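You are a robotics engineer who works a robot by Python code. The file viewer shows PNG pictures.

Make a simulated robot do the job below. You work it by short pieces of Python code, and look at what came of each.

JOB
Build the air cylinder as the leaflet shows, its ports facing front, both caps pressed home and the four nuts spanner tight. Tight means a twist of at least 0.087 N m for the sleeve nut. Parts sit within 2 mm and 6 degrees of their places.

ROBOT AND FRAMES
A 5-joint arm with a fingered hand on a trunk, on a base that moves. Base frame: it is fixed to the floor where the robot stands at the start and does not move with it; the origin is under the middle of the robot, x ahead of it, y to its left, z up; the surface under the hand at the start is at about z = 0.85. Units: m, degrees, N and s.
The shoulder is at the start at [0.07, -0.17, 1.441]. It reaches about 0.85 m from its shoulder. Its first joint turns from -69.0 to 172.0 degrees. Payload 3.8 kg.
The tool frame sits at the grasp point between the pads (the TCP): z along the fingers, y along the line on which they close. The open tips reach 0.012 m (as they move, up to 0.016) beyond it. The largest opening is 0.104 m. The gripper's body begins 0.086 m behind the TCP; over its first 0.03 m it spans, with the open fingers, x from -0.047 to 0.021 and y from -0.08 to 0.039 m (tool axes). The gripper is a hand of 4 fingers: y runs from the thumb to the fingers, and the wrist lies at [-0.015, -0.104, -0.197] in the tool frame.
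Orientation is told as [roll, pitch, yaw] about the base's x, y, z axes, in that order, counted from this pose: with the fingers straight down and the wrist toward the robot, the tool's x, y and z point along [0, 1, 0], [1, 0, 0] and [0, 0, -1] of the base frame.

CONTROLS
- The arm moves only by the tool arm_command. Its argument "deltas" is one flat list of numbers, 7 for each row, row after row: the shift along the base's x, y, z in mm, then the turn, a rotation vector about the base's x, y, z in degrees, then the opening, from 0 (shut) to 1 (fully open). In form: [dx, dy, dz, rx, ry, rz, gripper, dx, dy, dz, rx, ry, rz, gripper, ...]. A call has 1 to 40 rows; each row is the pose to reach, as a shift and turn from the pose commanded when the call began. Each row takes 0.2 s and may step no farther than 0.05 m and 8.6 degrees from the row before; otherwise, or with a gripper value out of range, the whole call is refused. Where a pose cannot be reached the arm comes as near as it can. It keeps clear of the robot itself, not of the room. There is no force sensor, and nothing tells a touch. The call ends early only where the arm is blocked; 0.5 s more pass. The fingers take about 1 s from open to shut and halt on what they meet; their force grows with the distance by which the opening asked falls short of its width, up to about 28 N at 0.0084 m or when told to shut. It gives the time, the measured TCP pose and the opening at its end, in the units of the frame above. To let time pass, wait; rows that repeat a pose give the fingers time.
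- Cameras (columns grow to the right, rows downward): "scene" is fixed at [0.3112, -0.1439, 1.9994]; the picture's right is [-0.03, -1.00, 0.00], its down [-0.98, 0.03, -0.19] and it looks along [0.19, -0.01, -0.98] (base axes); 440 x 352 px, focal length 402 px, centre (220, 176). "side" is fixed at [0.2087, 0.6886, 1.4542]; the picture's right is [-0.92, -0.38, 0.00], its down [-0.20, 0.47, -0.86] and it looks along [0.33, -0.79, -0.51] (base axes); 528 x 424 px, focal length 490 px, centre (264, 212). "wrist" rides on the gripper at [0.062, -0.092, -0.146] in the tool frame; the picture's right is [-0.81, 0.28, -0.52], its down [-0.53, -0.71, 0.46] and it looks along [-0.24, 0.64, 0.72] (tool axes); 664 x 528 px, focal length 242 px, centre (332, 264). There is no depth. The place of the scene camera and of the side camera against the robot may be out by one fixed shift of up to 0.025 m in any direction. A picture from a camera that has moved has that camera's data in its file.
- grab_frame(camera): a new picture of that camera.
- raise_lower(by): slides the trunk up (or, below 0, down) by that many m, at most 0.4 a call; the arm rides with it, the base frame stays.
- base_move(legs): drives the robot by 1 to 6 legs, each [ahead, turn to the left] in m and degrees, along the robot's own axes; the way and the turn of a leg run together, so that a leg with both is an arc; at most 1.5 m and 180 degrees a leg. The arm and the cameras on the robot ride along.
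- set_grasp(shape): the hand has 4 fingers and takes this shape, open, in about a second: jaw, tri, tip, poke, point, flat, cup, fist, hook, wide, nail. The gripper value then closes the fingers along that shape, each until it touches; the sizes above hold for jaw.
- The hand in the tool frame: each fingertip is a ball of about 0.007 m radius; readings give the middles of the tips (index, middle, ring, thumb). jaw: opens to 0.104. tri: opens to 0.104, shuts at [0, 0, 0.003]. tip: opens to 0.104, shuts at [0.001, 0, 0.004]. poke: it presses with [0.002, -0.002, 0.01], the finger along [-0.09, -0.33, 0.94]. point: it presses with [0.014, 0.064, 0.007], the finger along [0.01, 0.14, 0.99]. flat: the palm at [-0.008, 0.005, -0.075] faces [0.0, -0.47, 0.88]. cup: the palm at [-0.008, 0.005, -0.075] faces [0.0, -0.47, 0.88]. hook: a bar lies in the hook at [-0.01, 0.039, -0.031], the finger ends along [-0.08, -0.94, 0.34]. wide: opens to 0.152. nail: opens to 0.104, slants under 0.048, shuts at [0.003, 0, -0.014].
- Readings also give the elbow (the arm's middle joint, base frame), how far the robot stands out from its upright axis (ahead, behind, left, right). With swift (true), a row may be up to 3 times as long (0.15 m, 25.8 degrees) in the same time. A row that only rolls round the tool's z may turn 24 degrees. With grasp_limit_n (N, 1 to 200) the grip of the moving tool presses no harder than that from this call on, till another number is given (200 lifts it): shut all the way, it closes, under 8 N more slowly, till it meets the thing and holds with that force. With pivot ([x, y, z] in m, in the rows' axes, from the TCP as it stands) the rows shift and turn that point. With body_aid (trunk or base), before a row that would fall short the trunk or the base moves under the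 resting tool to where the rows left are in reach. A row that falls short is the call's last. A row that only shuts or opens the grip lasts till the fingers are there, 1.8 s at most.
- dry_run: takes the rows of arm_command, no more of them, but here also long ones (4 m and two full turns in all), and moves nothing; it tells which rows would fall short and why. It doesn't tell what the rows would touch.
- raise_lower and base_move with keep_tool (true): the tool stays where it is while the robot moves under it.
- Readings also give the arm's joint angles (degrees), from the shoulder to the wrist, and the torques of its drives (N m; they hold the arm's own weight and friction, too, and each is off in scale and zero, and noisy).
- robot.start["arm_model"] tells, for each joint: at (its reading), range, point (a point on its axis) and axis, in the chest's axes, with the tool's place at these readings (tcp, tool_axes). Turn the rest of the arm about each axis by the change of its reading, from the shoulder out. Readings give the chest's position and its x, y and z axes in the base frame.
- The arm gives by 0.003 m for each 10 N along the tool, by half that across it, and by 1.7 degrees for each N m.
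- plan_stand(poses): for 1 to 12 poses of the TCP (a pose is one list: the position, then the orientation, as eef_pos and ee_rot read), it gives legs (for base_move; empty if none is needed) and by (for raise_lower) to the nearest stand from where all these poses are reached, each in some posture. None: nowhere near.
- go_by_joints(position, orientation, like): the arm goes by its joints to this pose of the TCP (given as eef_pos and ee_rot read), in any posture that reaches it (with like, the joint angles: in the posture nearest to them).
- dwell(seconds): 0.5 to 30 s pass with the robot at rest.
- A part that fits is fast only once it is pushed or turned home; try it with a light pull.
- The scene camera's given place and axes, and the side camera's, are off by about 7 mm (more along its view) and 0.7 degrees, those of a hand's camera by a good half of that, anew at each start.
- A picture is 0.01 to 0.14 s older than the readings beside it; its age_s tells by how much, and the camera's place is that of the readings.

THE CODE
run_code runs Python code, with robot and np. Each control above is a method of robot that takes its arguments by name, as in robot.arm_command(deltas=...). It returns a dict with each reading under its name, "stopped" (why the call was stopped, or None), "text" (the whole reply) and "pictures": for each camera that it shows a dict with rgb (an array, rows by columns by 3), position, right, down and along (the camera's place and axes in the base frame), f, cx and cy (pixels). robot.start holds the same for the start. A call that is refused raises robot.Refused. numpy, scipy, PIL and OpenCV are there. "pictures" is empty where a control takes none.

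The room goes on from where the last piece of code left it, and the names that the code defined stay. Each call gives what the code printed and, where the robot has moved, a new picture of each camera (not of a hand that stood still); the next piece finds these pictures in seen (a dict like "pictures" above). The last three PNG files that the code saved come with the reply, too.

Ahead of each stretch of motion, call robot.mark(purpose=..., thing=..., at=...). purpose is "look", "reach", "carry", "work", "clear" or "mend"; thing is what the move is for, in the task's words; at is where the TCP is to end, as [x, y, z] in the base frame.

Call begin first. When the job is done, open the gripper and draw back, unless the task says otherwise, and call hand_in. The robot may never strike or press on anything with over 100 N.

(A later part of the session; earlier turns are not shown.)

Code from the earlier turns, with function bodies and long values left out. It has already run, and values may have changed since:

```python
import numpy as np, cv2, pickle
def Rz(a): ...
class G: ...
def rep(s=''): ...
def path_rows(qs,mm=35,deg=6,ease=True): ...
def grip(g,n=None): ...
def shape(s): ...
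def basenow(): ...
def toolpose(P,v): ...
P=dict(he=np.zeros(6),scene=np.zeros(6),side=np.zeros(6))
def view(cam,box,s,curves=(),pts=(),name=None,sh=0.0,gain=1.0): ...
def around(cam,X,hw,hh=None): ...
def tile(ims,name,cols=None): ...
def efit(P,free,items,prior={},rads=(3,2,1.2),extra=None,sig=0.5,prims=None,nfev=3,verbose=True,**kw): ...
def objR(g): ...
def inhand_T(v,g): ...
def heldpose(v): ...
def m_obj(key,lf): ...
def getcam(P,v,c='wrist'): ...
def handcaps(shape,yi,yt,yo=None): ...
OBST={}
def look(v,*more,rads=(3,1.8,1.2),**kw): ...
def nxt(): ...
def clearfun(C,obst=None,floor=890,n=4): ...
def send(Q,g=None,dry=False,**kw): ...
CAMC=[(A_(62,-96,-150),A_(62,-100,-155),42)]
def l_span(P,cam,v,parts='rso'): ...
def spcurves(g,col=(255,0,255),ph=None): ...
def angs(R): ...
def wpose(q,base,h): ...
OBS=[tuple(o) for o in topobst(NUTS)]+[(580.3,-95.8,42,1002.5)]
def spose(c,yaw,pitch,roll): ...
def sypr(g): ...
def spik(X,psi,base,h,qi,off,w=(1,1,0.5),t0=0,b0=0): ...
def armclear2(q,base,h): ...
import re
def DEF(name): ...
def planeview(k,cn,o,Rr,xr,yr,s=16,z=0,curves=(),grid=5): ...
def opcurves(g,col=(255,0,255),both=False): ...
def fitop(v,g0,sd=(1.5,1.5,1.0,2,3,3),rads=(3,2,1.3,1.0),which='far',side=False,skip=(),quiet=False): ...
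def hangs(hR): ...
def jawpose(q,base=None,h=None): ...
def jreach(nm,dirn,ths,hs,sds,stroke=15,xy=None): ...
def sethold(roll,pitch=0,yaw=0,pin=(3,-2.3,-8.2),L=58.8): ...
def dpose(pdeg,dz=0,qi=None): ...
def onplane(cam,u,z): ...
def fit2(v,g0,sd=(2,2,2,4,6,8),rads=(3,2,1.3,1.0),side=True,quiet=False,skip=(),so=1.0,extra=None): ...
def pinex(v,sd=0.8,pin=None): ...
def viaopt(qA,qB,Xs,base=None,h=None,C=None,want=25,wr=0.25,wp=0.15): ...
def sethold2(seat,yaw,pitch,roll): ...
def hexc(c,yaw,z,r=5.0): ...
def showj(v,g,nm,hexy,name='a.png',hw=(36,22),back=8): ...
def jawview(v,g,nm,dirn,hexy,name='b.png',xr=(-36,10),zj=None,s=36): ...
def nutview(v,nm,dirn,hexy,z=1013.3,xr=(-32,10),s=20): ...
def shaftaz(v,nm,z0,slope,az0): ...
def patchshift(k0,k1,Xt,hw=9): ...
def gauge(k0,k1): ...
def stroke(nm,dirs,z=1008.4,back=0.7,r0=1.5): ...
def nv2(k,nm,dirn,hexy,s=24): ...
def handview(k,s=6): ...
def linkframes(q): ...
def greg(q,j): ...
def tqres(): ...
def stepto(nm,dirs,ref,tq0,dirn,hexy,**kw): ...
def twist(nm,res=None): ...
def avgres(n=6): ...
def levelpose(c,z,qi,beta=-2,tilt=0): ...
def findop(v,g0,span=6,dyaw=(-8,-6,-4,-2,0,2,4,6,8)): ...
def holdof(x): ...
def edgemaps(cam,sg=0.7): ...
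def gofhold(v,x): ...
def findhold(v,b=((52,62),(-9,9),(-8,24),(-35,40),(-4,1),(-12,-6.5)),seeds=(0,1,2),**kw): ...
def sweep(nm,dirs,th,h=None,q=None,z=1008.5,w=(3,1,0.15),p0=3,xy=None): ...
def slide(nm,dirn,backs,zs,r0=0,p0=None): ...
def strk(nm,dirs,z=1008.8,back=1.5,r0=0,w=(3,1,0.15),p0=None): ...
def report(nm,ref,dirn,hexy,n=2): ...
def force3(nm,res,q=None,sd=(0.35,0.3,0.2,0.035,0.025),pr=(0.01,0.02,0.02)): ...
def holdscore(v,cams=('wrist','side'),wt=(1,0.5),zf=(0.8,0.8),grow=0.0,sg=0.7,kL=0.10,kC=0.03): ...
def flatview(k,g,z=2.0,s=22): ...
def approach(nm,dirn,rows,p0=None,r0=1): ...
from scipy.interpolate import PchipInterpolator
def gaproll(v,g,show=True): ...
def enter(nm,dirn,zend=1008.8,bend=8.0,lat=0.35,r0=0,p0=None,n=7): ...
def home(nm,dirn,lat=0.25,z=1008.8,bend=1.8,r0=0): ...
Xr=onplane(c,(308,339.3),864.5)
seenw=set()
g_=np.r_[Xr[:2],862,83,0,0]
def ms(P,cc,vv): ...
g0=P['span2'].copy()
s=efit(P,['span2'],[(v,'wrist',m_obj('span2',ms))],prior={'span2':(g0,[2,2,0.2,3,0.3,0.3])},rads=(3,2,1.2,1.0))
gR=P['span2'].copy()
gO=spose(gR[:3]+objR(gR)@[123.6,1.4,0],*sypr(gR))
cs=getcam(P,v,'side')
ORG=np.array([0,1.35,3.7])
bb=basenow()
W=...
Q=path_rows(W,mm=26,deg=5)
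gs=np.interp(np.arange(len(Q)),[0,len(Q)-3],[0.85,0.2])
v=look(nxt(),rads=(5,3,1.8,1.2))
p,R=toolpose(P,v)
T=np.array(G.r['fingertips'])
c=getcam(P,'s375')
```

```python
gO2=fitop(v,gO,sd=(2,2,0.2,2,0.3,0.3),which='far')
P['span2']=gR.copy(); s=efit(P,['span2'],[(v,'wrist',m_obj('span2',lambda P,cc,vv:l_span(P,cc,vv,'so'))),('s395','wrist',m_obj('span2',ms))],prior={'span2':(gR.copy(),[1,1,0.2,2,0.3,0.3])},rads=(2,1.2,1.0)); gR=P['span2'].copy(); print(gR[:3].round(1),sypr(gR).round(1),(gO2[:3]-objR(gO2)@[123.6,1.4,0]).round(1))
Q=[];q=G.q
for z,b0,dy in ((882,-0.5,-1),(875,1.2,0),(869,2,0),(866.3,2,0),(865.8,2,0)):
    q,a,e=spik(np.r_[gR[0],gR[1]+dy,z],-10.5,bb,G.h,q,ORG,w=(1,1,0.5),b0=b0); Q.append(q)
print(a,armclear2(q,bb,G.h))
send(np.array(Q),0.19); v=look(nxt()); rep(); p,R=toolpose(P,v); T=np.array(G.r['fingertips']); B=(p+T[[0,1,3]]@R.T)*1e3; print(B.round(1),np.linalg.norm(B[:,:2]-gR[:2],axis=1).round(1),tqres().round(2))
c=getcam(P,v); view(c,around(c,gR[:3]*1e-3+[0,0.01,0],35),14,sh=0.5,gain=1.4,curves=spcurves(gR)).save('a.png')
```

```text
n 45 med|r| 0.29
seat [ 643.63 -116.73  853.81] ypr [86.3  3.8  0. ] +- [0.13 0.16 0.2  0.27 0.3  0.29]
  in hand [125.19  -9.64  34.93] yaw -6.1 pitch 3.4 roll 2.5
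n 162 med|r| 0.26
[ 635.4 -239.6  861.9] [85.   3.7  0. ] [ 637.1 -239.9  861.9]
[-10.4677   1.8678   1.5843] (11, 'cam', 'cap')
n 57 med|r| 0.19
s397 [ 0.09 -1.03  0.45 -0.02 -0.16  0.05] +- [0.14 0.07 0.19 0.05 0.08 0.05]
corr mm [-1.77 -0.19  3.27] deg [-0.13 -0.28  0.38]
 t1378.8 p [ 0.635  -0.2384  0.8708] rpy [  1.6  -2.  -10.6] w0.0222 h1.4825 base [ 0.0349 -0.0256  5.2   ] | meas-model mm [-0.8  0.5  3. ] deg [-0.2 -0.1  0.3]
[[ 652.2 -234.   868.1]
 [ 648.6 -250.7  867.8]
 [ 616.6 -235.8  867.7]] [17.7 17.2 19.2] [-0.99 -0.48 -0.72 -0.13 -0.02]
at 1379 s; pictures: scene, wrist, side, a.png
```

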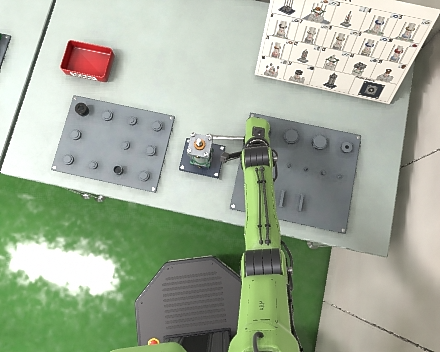

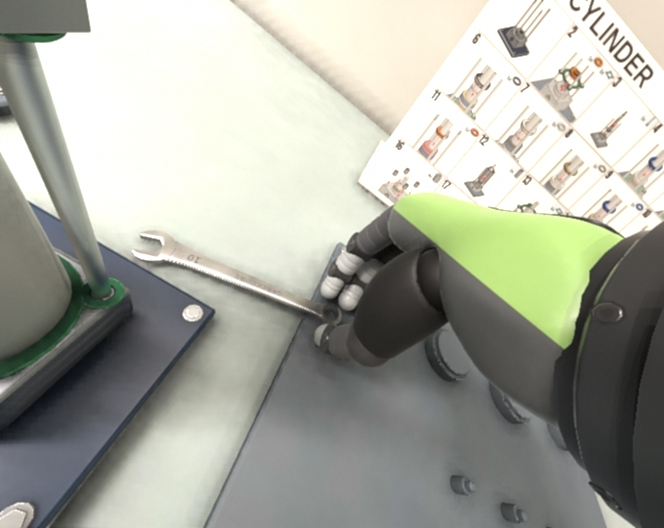

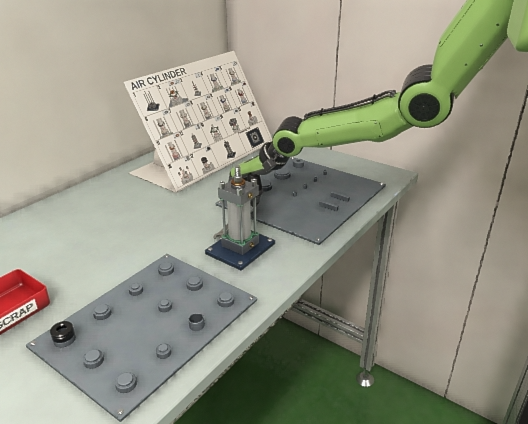

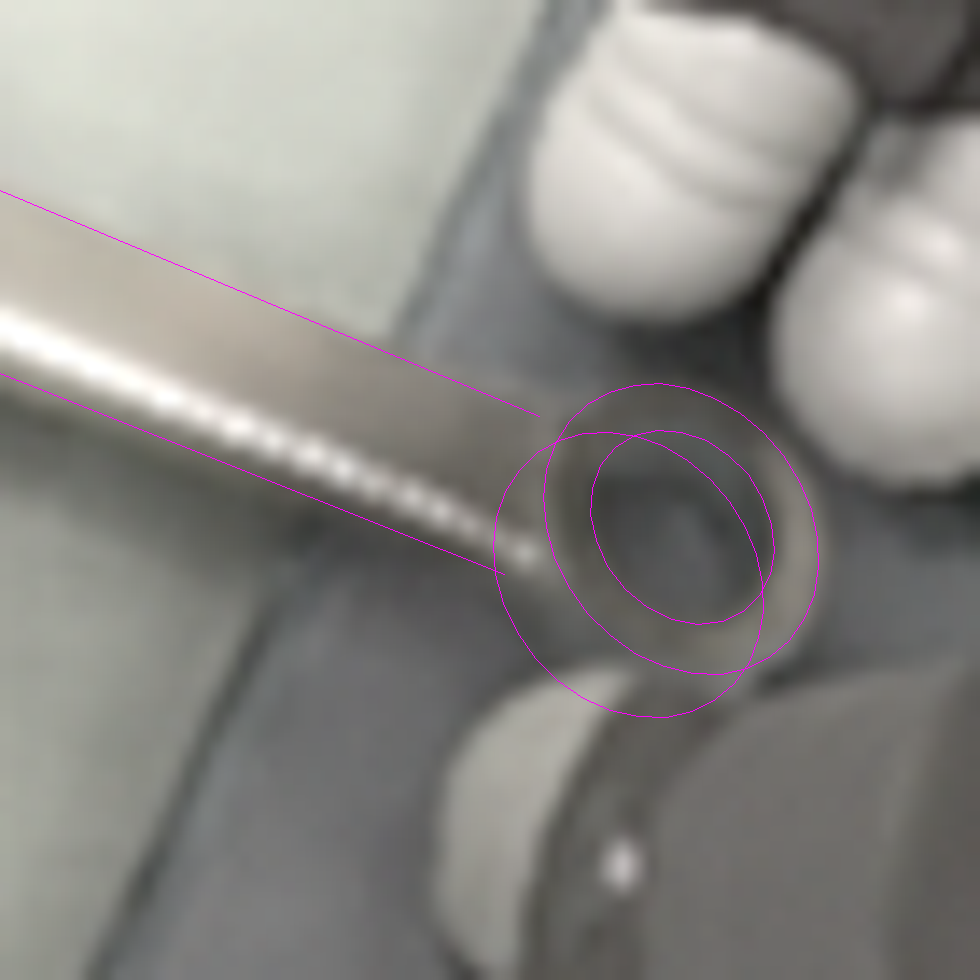

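```python
G.dp=np.array([-1.8,-0.4,1.8])*1e-3
grip(0,10); va=look(nxt()); T=np.array(G.r['fingertips']); print(G.w,T[[0,1,3]]*1e3,tqres().round(2)); ga=fitop(va,gO2,sd=(2,2,1,3,2,4),which='far')
G.dp=np.array([-1.8,-0.4,1.8])*1e-3; p,R=wpose(G.q,bb,G.h); X0=p+R@ORG; a0=angs(R); Q=[];q=G.q
for dz in (2,6,11,15,17):
    q,a,e=spik(X0+[0,-0.25*dz,dz],a0[0],bb,G.h,q,ORG,w=(1,1,0.5),b0=a0[1],t0=a0[2]); Q.append(q)
robot.mark(purpose='carry',thing='spanner',at=list(wpose(q,bb,G.h)[0]*1e-3))
send(np.array(Q),0); v=look(nxt()); T=np.array(G.r['fingertips']); print(G.w,T[[0,1,3]]*1e3)
G.ho,G.hR=inhand_T(va,ga); print(G.ho*1e3,hangs(G.hR)); g=heldpose(v)
ims=[]
for k in (va,v):
    c=getcam(P,k); ims.append(view(c,[115,205,385,365],6,sh=0.5,gain=1.1,curves=opcurves(heldpose(k))))
tile(ims,'a.png',cols=1)
```

```text
n 55 med|r| 0.18
s398 [ 0.23 -1.08  0.03 -0.05 -0.14  0.04] +- [0.14 0.07 0.19 0.05 0.07 0.05]
corr mm [-1.81  0.12  3.15] deg [-0.15 -0.26  0.38]
0.0093 [[  9.3  10.8   3.2]
 [ -8.8  10.1   4.6]
 [  0.  -15.1   3.2]] [-1.41 -0.44 -0.9  -0.19 -0.03]
n 46 med|r| 0.16
seat [ 643.49 -116.57  853.76] ypr [85.4  3.8 -3. ] +- [0.59 0.29 0.92 0.78 1.28 1.13]
  in hand [121.3  -13.73  20.16] yaw -6.1 pitch 5.2 roll 0.6
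n 63 med|r| 0.18
s399 [-0.62 -0.69 -0.07 -0.05 -0.09  0.03] +- [0.13 0.07 0.22 0.05 0.07 0.05]
corr mm [-2.1  -0.76  1.86] deg [-0.17 -0.31  0.29]
0.0002 [[ 8.1  4.1  4.7]
 [-9.7  3.4  4.4]
 [-0.1 -8.5  2.8]]
[121.304  -13.7294  20.1585] [-6.1023  5.1912  0.6437]
at 1381 s; pictures: scene, wrist, side, a.png
```

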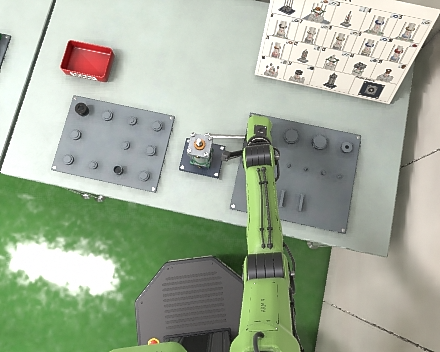

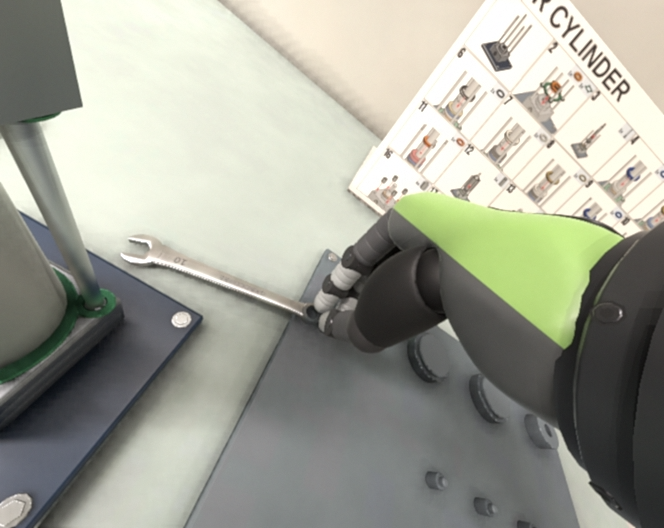

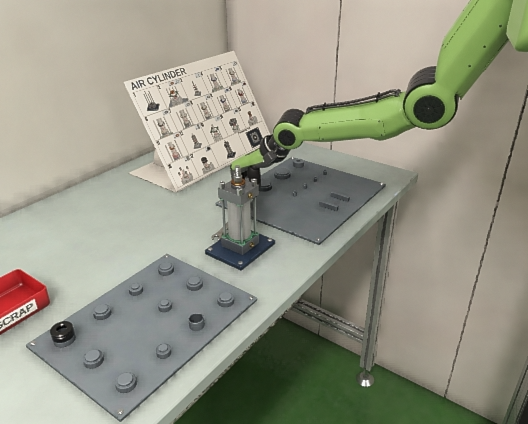

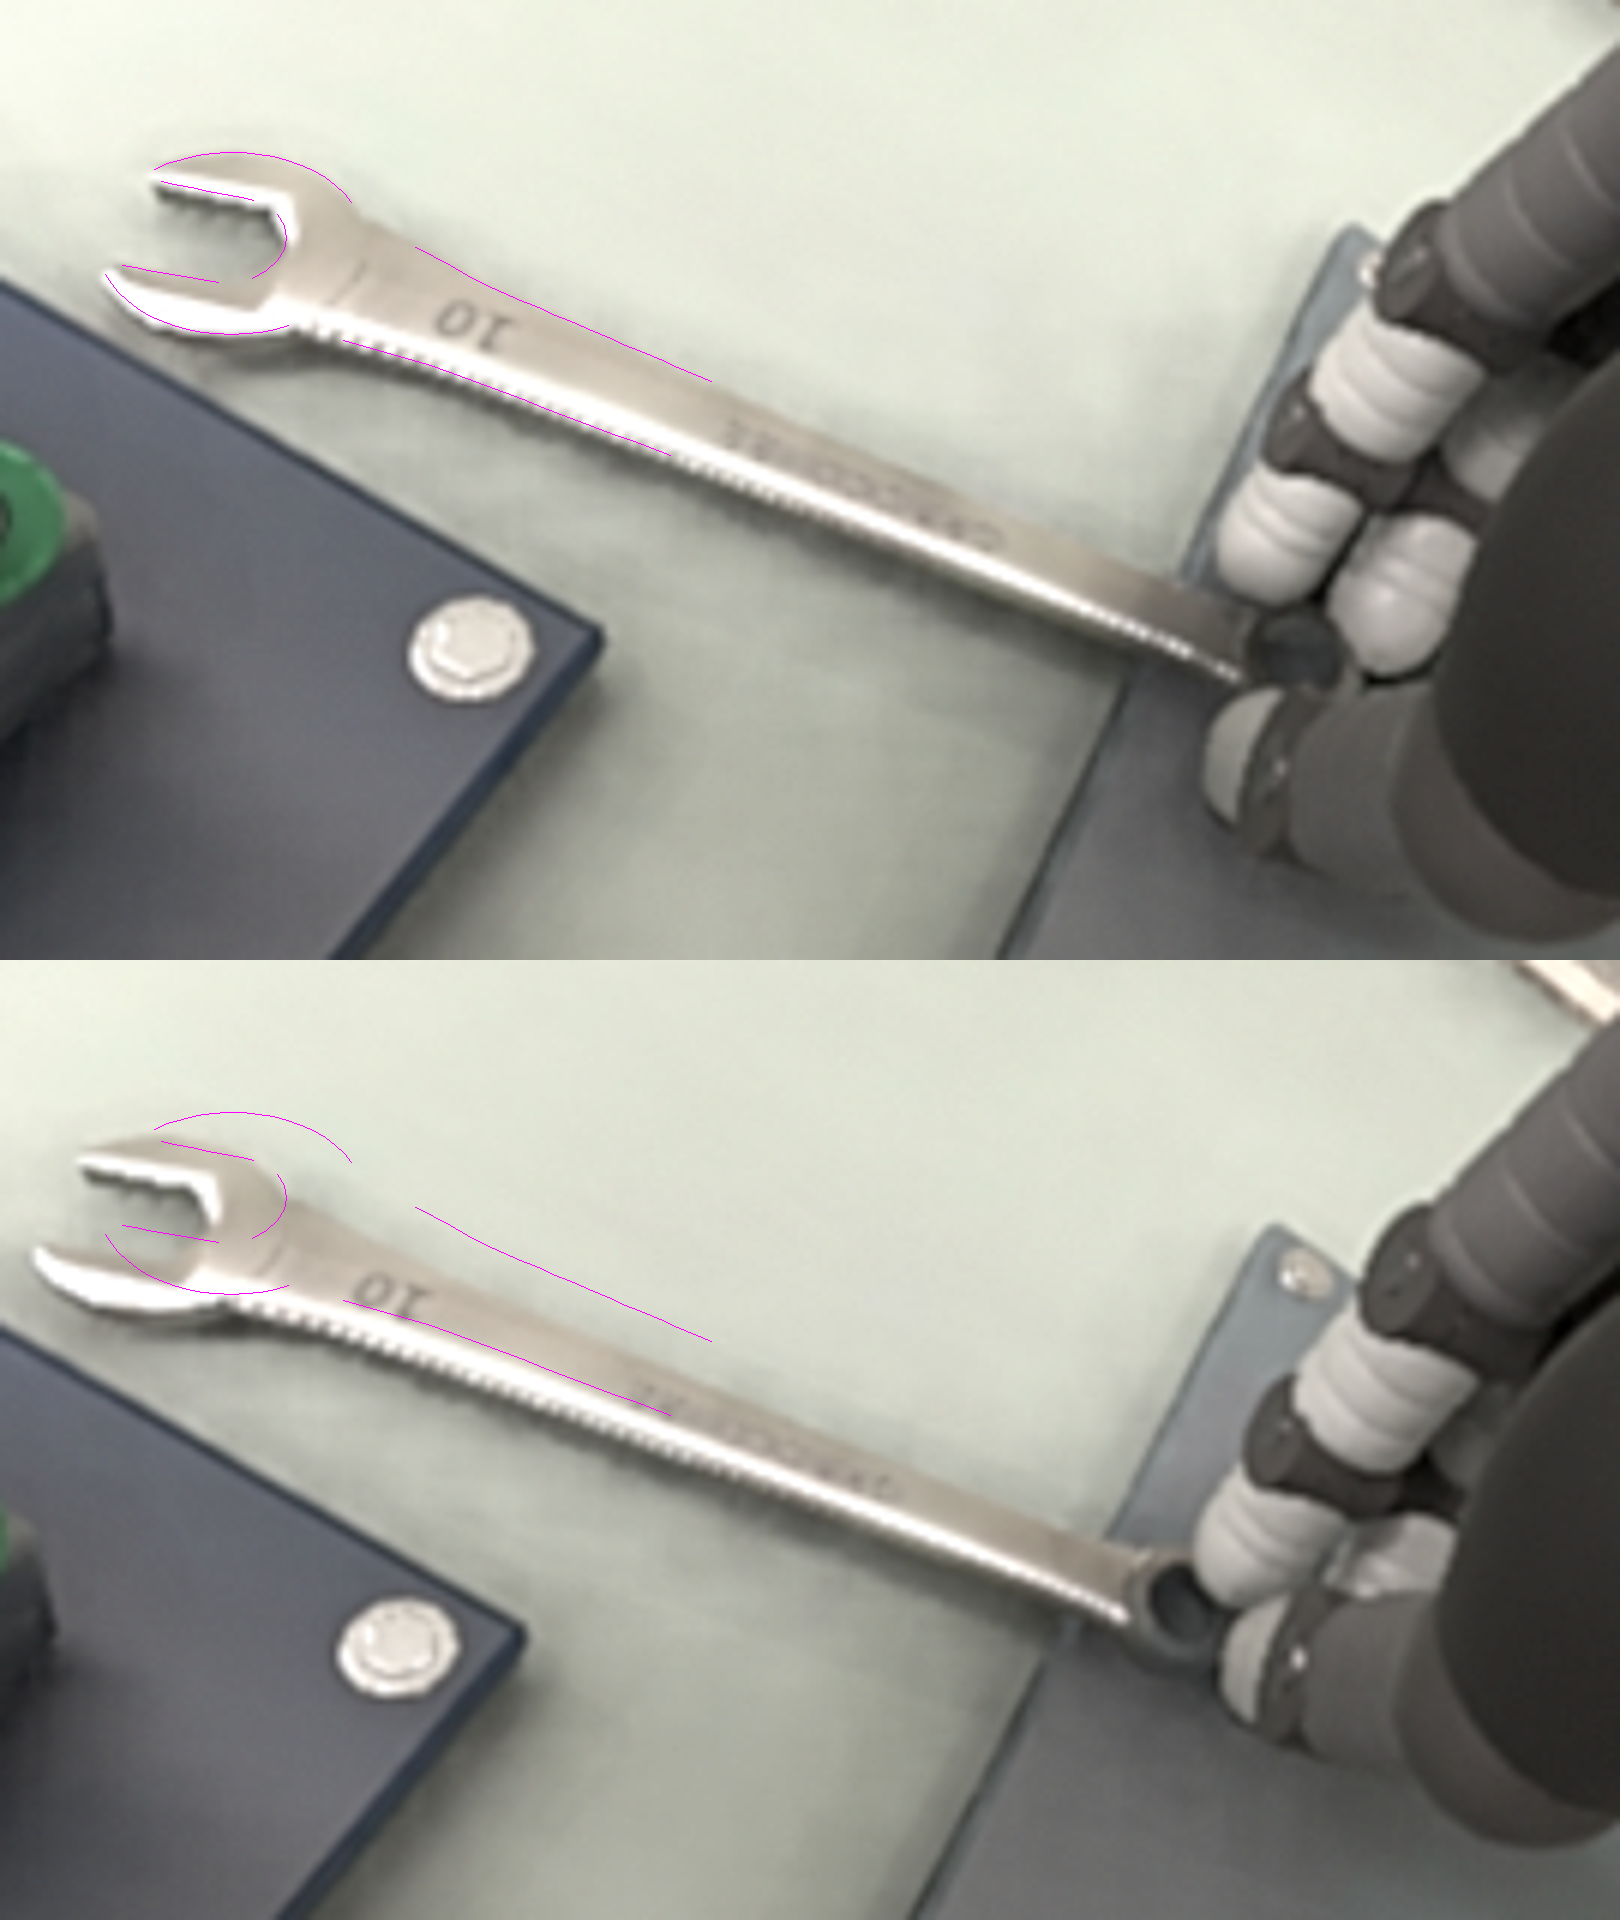

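```python
DEF('planeview')
ims=[]
for k,cn in (('s384','wrist'),('s381','wrist'),('s373','wrist'),('s394','side')):
    ims.append(planeview(k,cn,np.array([450.,-360,0]),Rz(-14.16),(-45,45),(-55,55),s=8,z=871,grid=10))
tile(ims,'a.png',cols=2)
```

```text
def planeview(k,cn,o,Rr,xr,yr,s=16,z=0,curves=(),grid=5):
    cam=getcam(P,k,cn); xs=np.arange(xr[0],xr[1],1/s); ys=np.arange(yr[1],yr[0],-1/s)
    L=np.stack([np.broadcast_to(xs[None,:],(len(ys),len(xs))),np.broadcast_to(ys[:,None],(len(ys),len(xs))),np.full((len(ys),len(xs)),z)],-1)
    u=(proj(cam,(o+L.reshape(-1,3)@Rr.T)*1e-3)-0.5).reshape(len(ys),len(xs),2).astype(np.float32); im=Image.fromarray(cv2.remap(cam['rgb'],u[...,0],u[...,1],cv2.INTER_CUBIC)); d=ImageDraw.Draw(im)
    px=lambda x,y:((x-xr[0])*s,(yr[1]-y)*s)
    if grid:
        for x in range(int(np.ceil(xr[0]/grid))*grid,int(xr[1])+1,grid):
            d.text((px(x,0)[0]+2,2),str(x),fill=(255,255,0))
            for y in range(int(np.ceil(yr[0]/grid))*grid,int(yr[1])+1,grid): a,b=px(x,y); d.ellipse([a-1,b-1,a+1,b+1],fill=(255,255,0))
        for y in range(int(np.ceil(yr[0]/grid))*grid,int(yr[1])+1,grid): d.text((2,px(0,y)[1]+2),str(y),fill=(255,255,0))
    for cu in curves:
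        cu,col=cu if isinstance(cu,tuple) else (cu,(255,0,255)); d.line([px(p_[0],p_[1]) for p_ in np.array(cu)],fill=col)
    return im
at 1381 s; pictures: a.png
```

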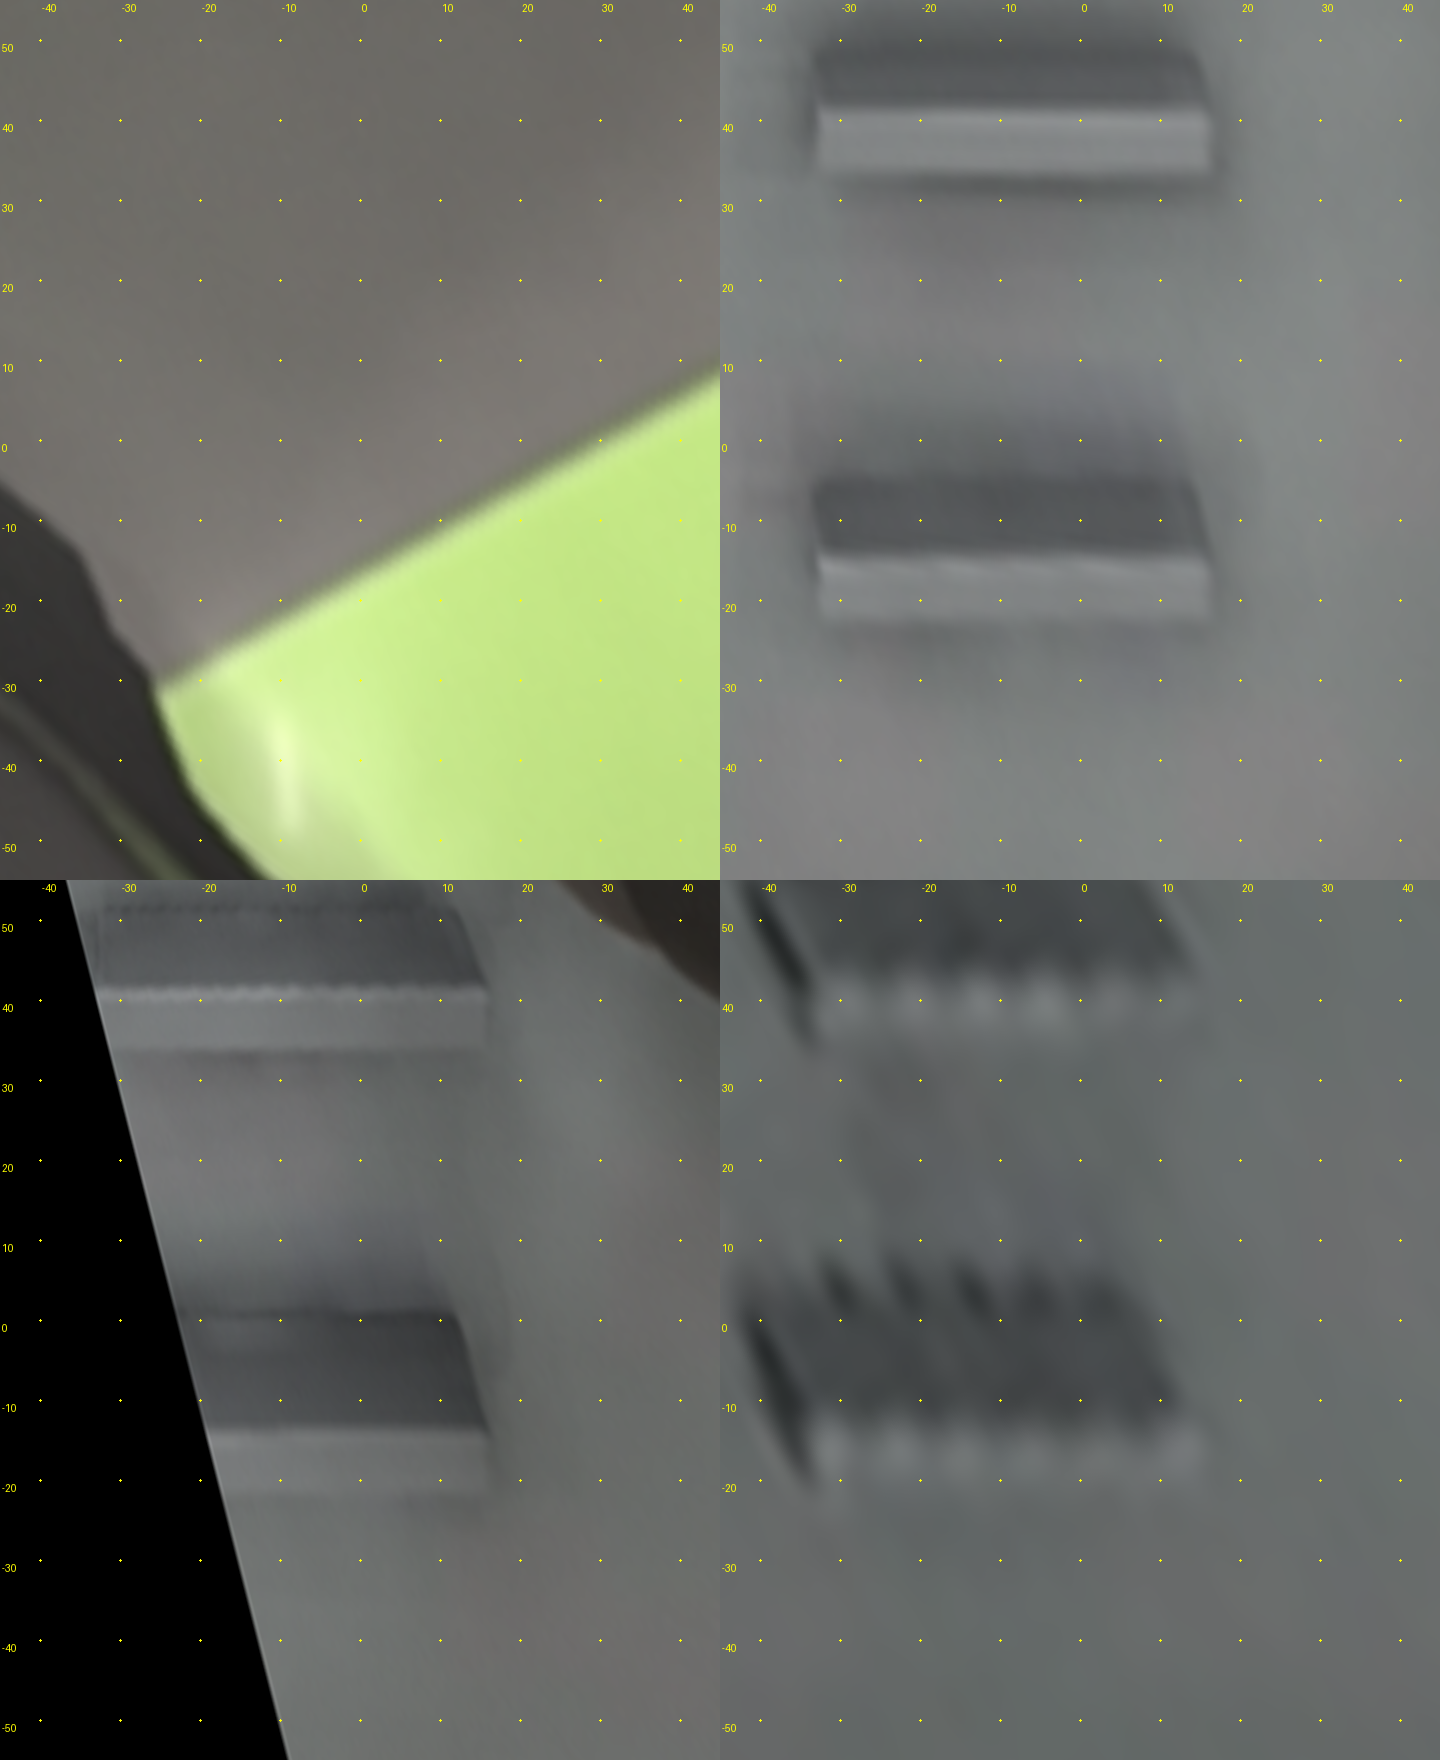

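```python
gO2=fitop(v,ga,sd=(2,2,0.2,2,0.3,0.3),which='far',quiet=True); c=getcam(P,v)
P['span2']=gR.copy(); s=efit(P,['span2'],[(v,'wrist',m_obj('span2',lambda P,cc,vv:l_span(P,cc,vv,'so')))],prior={'span2':(gR.copy(),[1.5,1.5,0.2,2,0.3,0.3])},rads=(3,2,1.2,1.0)); gR=P['span2'].copy(); print(gR[:3].round(1),sypr(gR).round(1))
G.dp=np.array([-1.9,-0.5,1.8])*1e-3; Q=[];q=G.q
robot.mark(purpose='mend',thing='spanner',at=[gR[0]*1e-3,gR[1]*1e-3,0.87])
for z,dy in ((882.5,-3),(880,-1.5),(875,-0.5),(869.5,0),(866.8,0),(866.2,0)):
    q,a,e=spik(np.r_[gR[0],gR[1]+dy,z],-10.5,bb,G.h,q,ORG,w=(1,1,0.5),b0=2); Q.append(q)
send(np.array(Q),[0.1,0.17,0.18,0.18,0.18,0.18],grasp_limit_n=3); grip(0,3); print(G.w,np.array(G.r['fingertips'])[[0,1,3]]*1e3,tqres().round(2))
assert G.w>0.006
Q=[];q=G.q; pts=np.array([gR[:2],gR[:2]+[-11,-4],[613,-256],[604,-270],[602,-274.5]]); dd=np.r_[0,np.cumsum(np.linalg.norm(np.diff(pts,axis=0),axis=1))]; sp=PchipInterpolator(dd/dd[-1],pts)
for t in (0.05,0.17,0.33,0.5,0.67,0.82,0.94,1):
    q,a,e=spik(np.r_[sp(t),866.5],-10.5-8*t,bb,G.h,q,ORG,w=(1,1,0.5),b0=2); Q.append(q)
print(a); robot.mark(purpose='mend',thing='spanner',at=list(wpose(q,bb,G.h)[0]*1e-3))
send(np.array(Q),0); va=look(nxt()); print(G.w,np.array(G.r['fingertips'])[[0,1,3]]*1e3,tqres().round(2))
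grip(0.17); v=look(nxt()); p,R=toolpose(P,v); T=np.array(G.r['fingertips']); B=(p+T[[0,1,3]]@R.T)*1e3; print(B.round(1),G.w)
ims=[]
for k in (va,v):
    c=getcam(P,k); ims.append(view(c,[115,205,385,365],6,sh=0.5,gain=1.1))
tile(ims,'a.png',cols=1)
```

```text
n 57 med|r| 0.34
[ 632.  -239.5  861.9] [82.8  3.8 -0. ]
0.0064 [[  8.9  11.4   4.3]
 [ -8.9   4.6   4.4]
 [  0.3 -13.3   2.7]] [-0.84 -0.25 -1.43 -0.01 -0.07]
[-18.4198   1.4793   3.804 ]
n 55 med|r| 0.08
s400 [-0.86 -0.32  0.41  0.01 -0.    0.04] +- [0.16 0.05 0.22 0.08 0.08 0.05]
corr mm [-0.43 -0.69  2.44] deg [-0.23 -0.21  0.52]
0.0044 [[  8.4  13.4   4.8]
 [ -9.1   5.4   3.4]
 [ -0.1 -11.8   2.7]] [-0.84  0.41 -1.76 -0.19 -0.12]
n 54 med|r| 0.08
s401 [-1.21 -0.29  0.5   0.01 -0.04  0.02] +- [0.17 0.05 0.22 0.08 0.08 0.05]
corr mm [-0.94 -0.75  2.09] deg [-0.3  -0.19  0.57]
[[ 619.  -271.4  867.4]
 [ 614.3 -288.   866.2]
 [ 583.3 -268.7  866.6]] 0.0203
at 1387 s; pictures: scene, wrist, side, a.png
```

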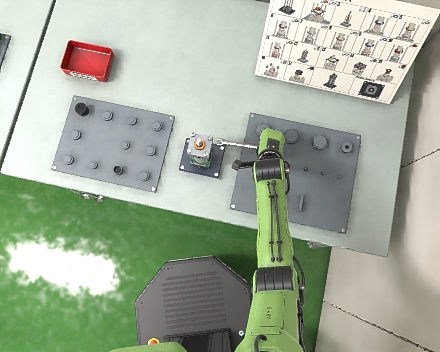

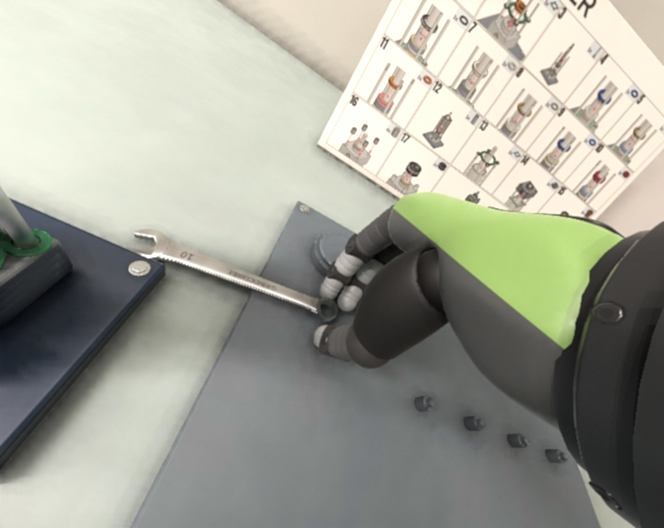

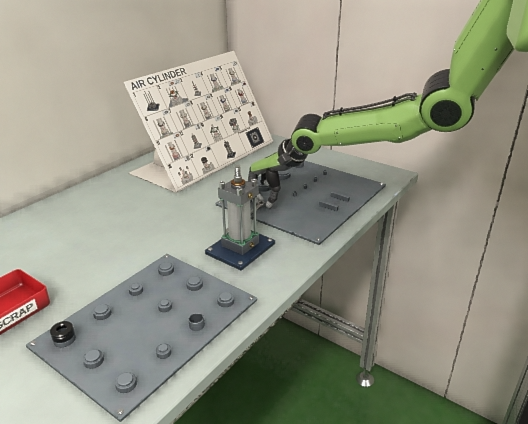

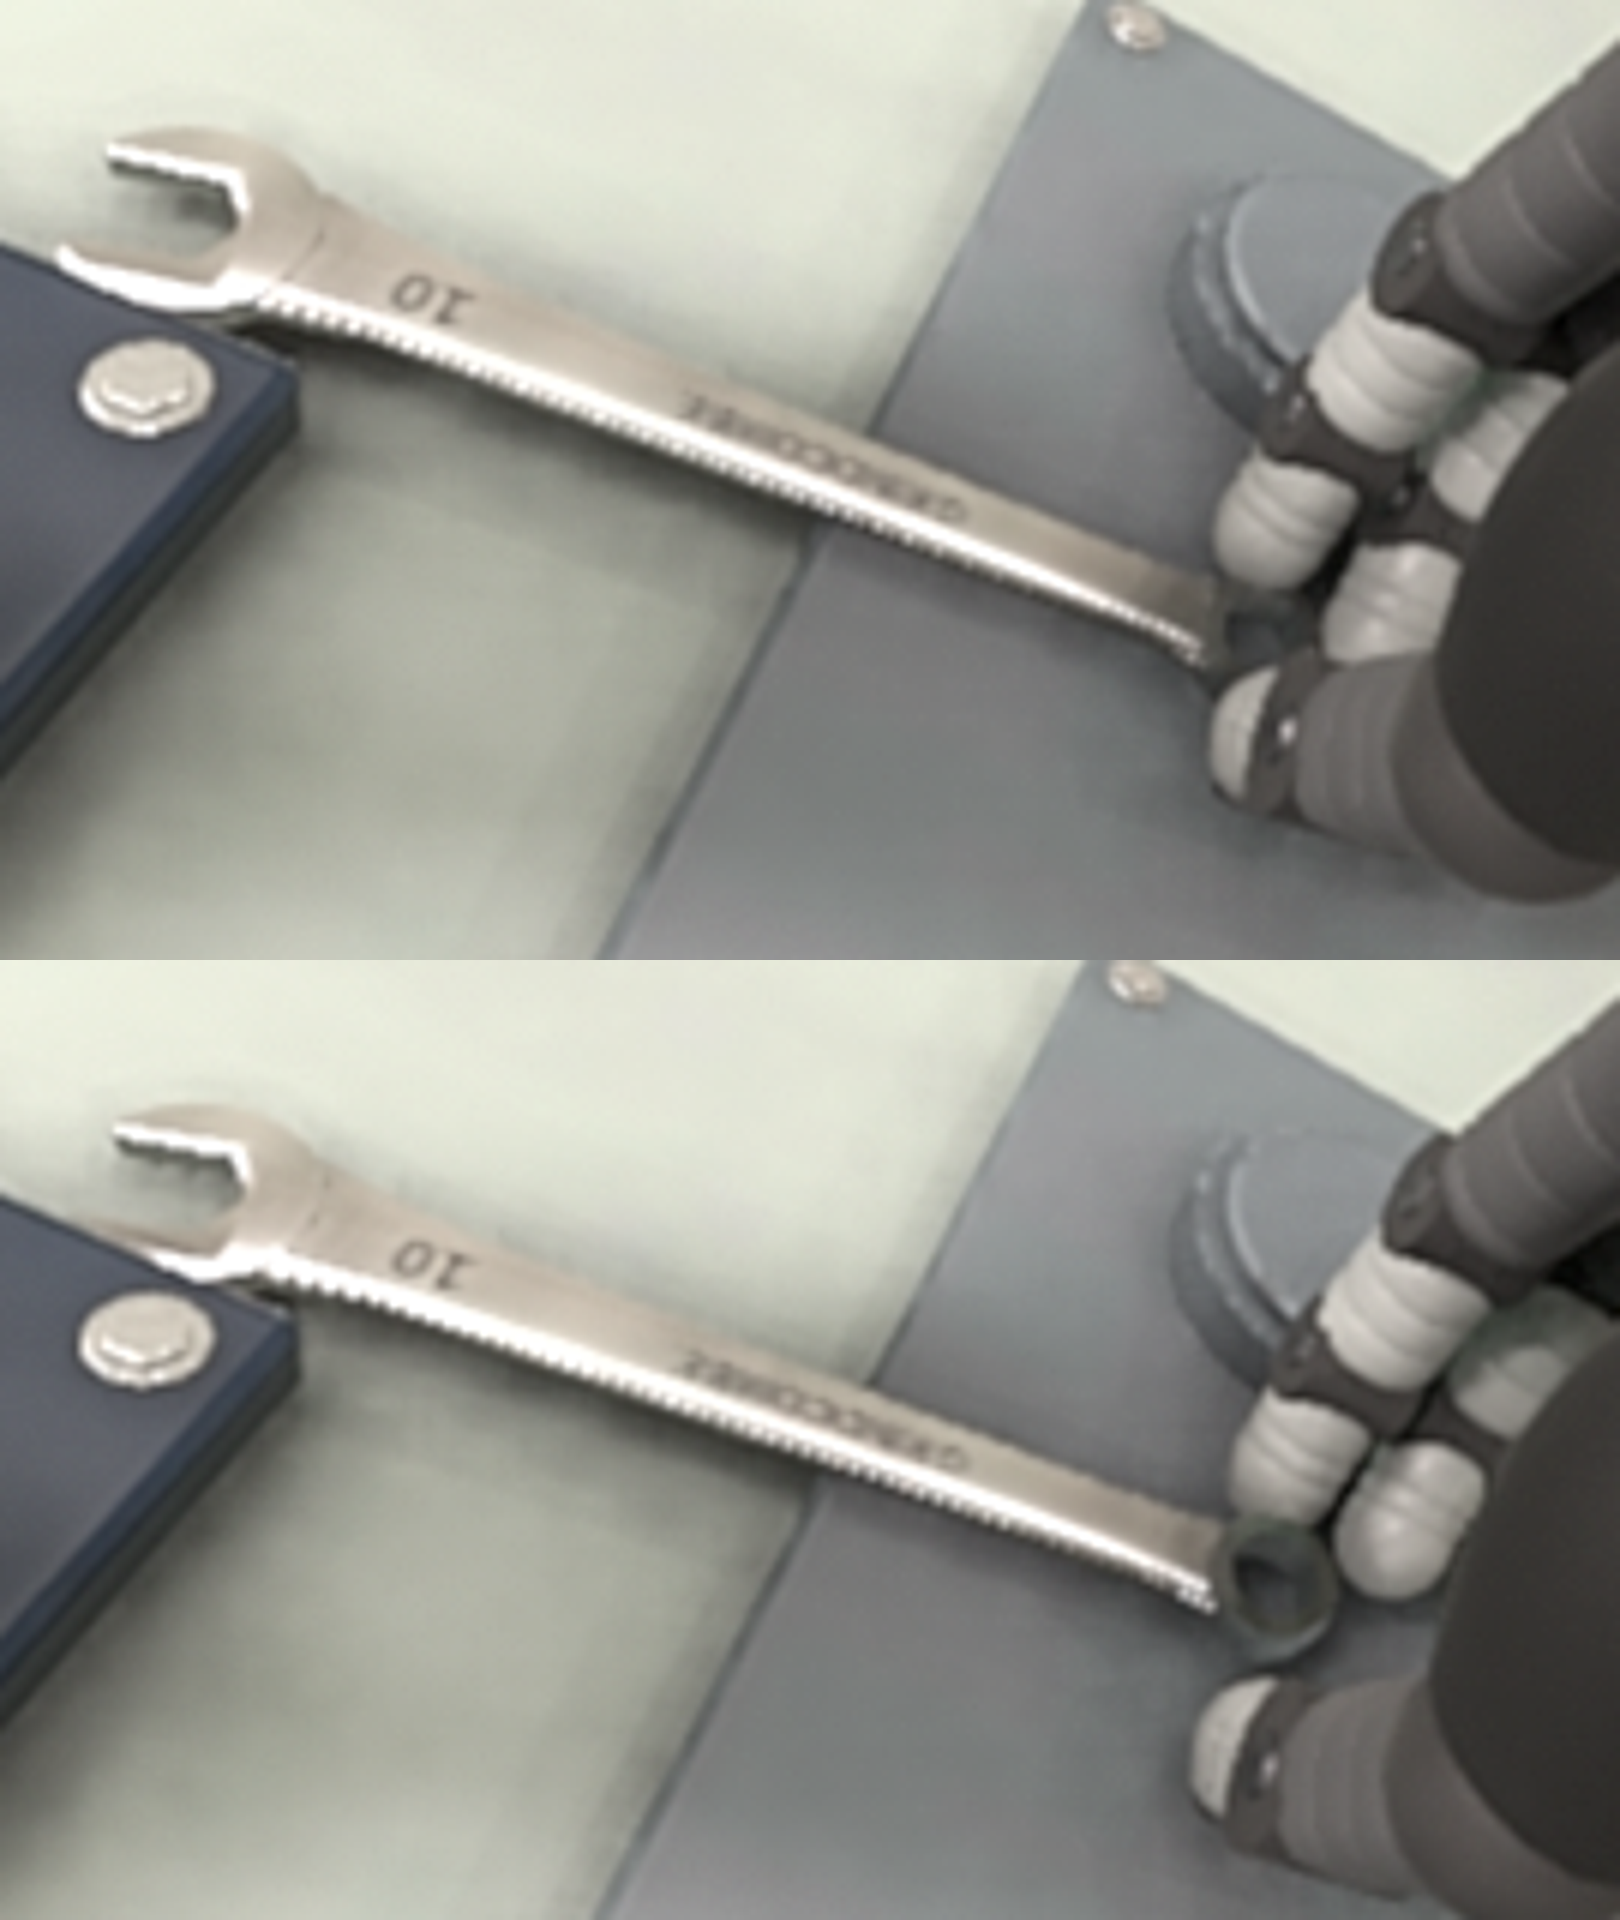

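```python
c=getcam(P,v); Xo=onplane(c,(115+185/6,205+(1195-960)/6),856); Xr=onplane(c,(115+1280/6,205+(1580-960)/6),869); print(Xo,Xr,np.linalg.norm(Xo-Xr))
yw=np.degrees(np.arctan2(*(Xo-Xr)[[1,0]])); gO2=fitop(v,spose([Xo[0],Xo[1],854.3],yw,5.3,0),sd=(2,2,0.2,2,1,0.3),which='far')
P['span2']=spose([Xr[0],Xr[1],865.7],yw,5.3,0); g0=P['span2'].copy()
def ex(Q): g=Q['span2']; o=g[:3]+objR(g)@[123.6,1.4,0]; return (o-gO2[:3])/0.3
s=efit(P,['span2'],[(v,'wrist',m_obj('span2',lambda P,cc,vv:l_span(P,cc,vv,'rs')))],prior={'span2':(g0,[3,3,2,2,2,0.5])},rads=(3,2,1.2,1.0),extra=ex); gR=P['span2'].copy(); print(gR[:3].round(1),sypr(gR).round(1),s['span2'].round(2))
p,R=toolpose(P,v); print('ring in hand',(R.T@(gR[:3]-p*1e3)).round(1),hangs(R.T@objR(gR)).round(1),angs(R))
cs=getcam(P,v,'side')
tile([view(c,around(c,gR[:3]*1e-3+[0,0.01,0],30),16,sh=0.5,gain=1.5,curves=spcurves(gR)+[(circ0(b[:2],7,b[2],24)*1e-3,(0,200,0)) for b in B]),view(cs,around(cs,gR[:3]*1e-3,40),20,sh=0.5,gain=1.4,curves=spcurves(gR))],'a.png',cols=2)
```

```text
[ 628.4217 -150.3023  856.    ] [ 603.9645 -269.6642  869.    ] 122.53332858137013
n 32 med|r| 0.22
seat [ 629.15 -149.55  854.35] ypr [77.9  5.1 -0.2] +- [0.18 0.14 0.2  0.58 0.83 0.29]
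  in hand [126.15 -12.97  23.85] yaw -6.2 pitch 8.6 roll -1.6
n 77 med|r| 0.19
[ 603.9 -268.7  867.4] [77.   6.  -0.5] [0.49 0.47 0.93 0.28 0.45 0.45]
ring in hand [6.1 0.5 3.5] [-5.3  9.5 -1.3] [-18.1361   1.4045   3.6442]
at 1387 s; pictures: none, as the robot has not moved
```

```python
Q=[];q=G.q; p,R=wpose(G.q,bb,G.h); X0=p+R@ORG; a0=angs(R); XT=np.r_[gR[0]-0.3,gR[1]-0.5,866.3]; print(X0)
for t in (0.3,0.75,1):
    q,a,e=spik(X0+t*(XT-X0),a0[0]+t*(-15.5-a0[0]),bb,G.h,q,ORG,w=(1,1,0.5),b0=2); Q.append(q)
print(a); send(np.array(Q),0.17); grip(0,15); va=look(nxt()); T=np.array(G.r['fingertips']); print(G.w,T[[0,1,3]]*1e3,tqres().round(2))
ga=fitop(va,gO2,sd=(2,2,1,3,2,4),which='far'); G.ho,G.hR=inhand_T(va,ga)
if G.w>0.0085:
    p,R=wpose(G.q,bb,G.h); X0=p+R@ORG; a0=angs(R); Q=[];q=G.q
    for dz in (1.5,5,9,12,13):
        q,a,e=spik(X0+[0,0,dz],a0[0],bb,G.h,q,ORG,w=(1,1,0.5),b0=a0[1],t0=a0[2]); Q.append(q)
    robot.mark(purpose='carry',thing='spanner',at=list(wpose(q,bb,G.h)[0]*1e-3))
    send(np.array(Q),0); v=look(nxt()); T=np.array(G.r['fingertips']); print(G.w,T[[0,1,3]]*1e3)
ims=[]
for k in (va,v):
    c=getcam(P,k); ims.append(view(c,[115,205,385,365],6,sh=0.5,gain=1.1,curves=opcurves(heldpose(k))))
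tile(ims,'a.png',cols=1)
```

```text
[ 602.9518 -274.753   866.7869]
[-15.4516   1.7155   2.3406]
n 60 med|r| 0.13
s402 [-0.8  -0.3   0.94  0.01 -0.05 -0.  ] +- [0.14 0.05 0.2  0.08 0.08 0.04]
corr mm [-0.92 -0.5   2.82] deg [-0.04 -0.33  0.25]
0.0056 [[ 10.2   8.4   3.4]
 [ -8.1   9.8   3.3]
 [ -0.1 -11.4   2.4]] [-1.81  0.5  -1.46 -0.21 -0.07]
n 32 med|r| 0.45
seat [ 628.79 -151.05  854.47] ypr [ 78.6   2.5 -10. ] +- [0.65 0.28 0.91 0.87 1.66 1.65]
  in hand [119.63  -6.83  21.51] yaw -4.5 pitch 5.0 roll 8.0
at 1389 s; pictures: scene, wrist, side, a.png
```

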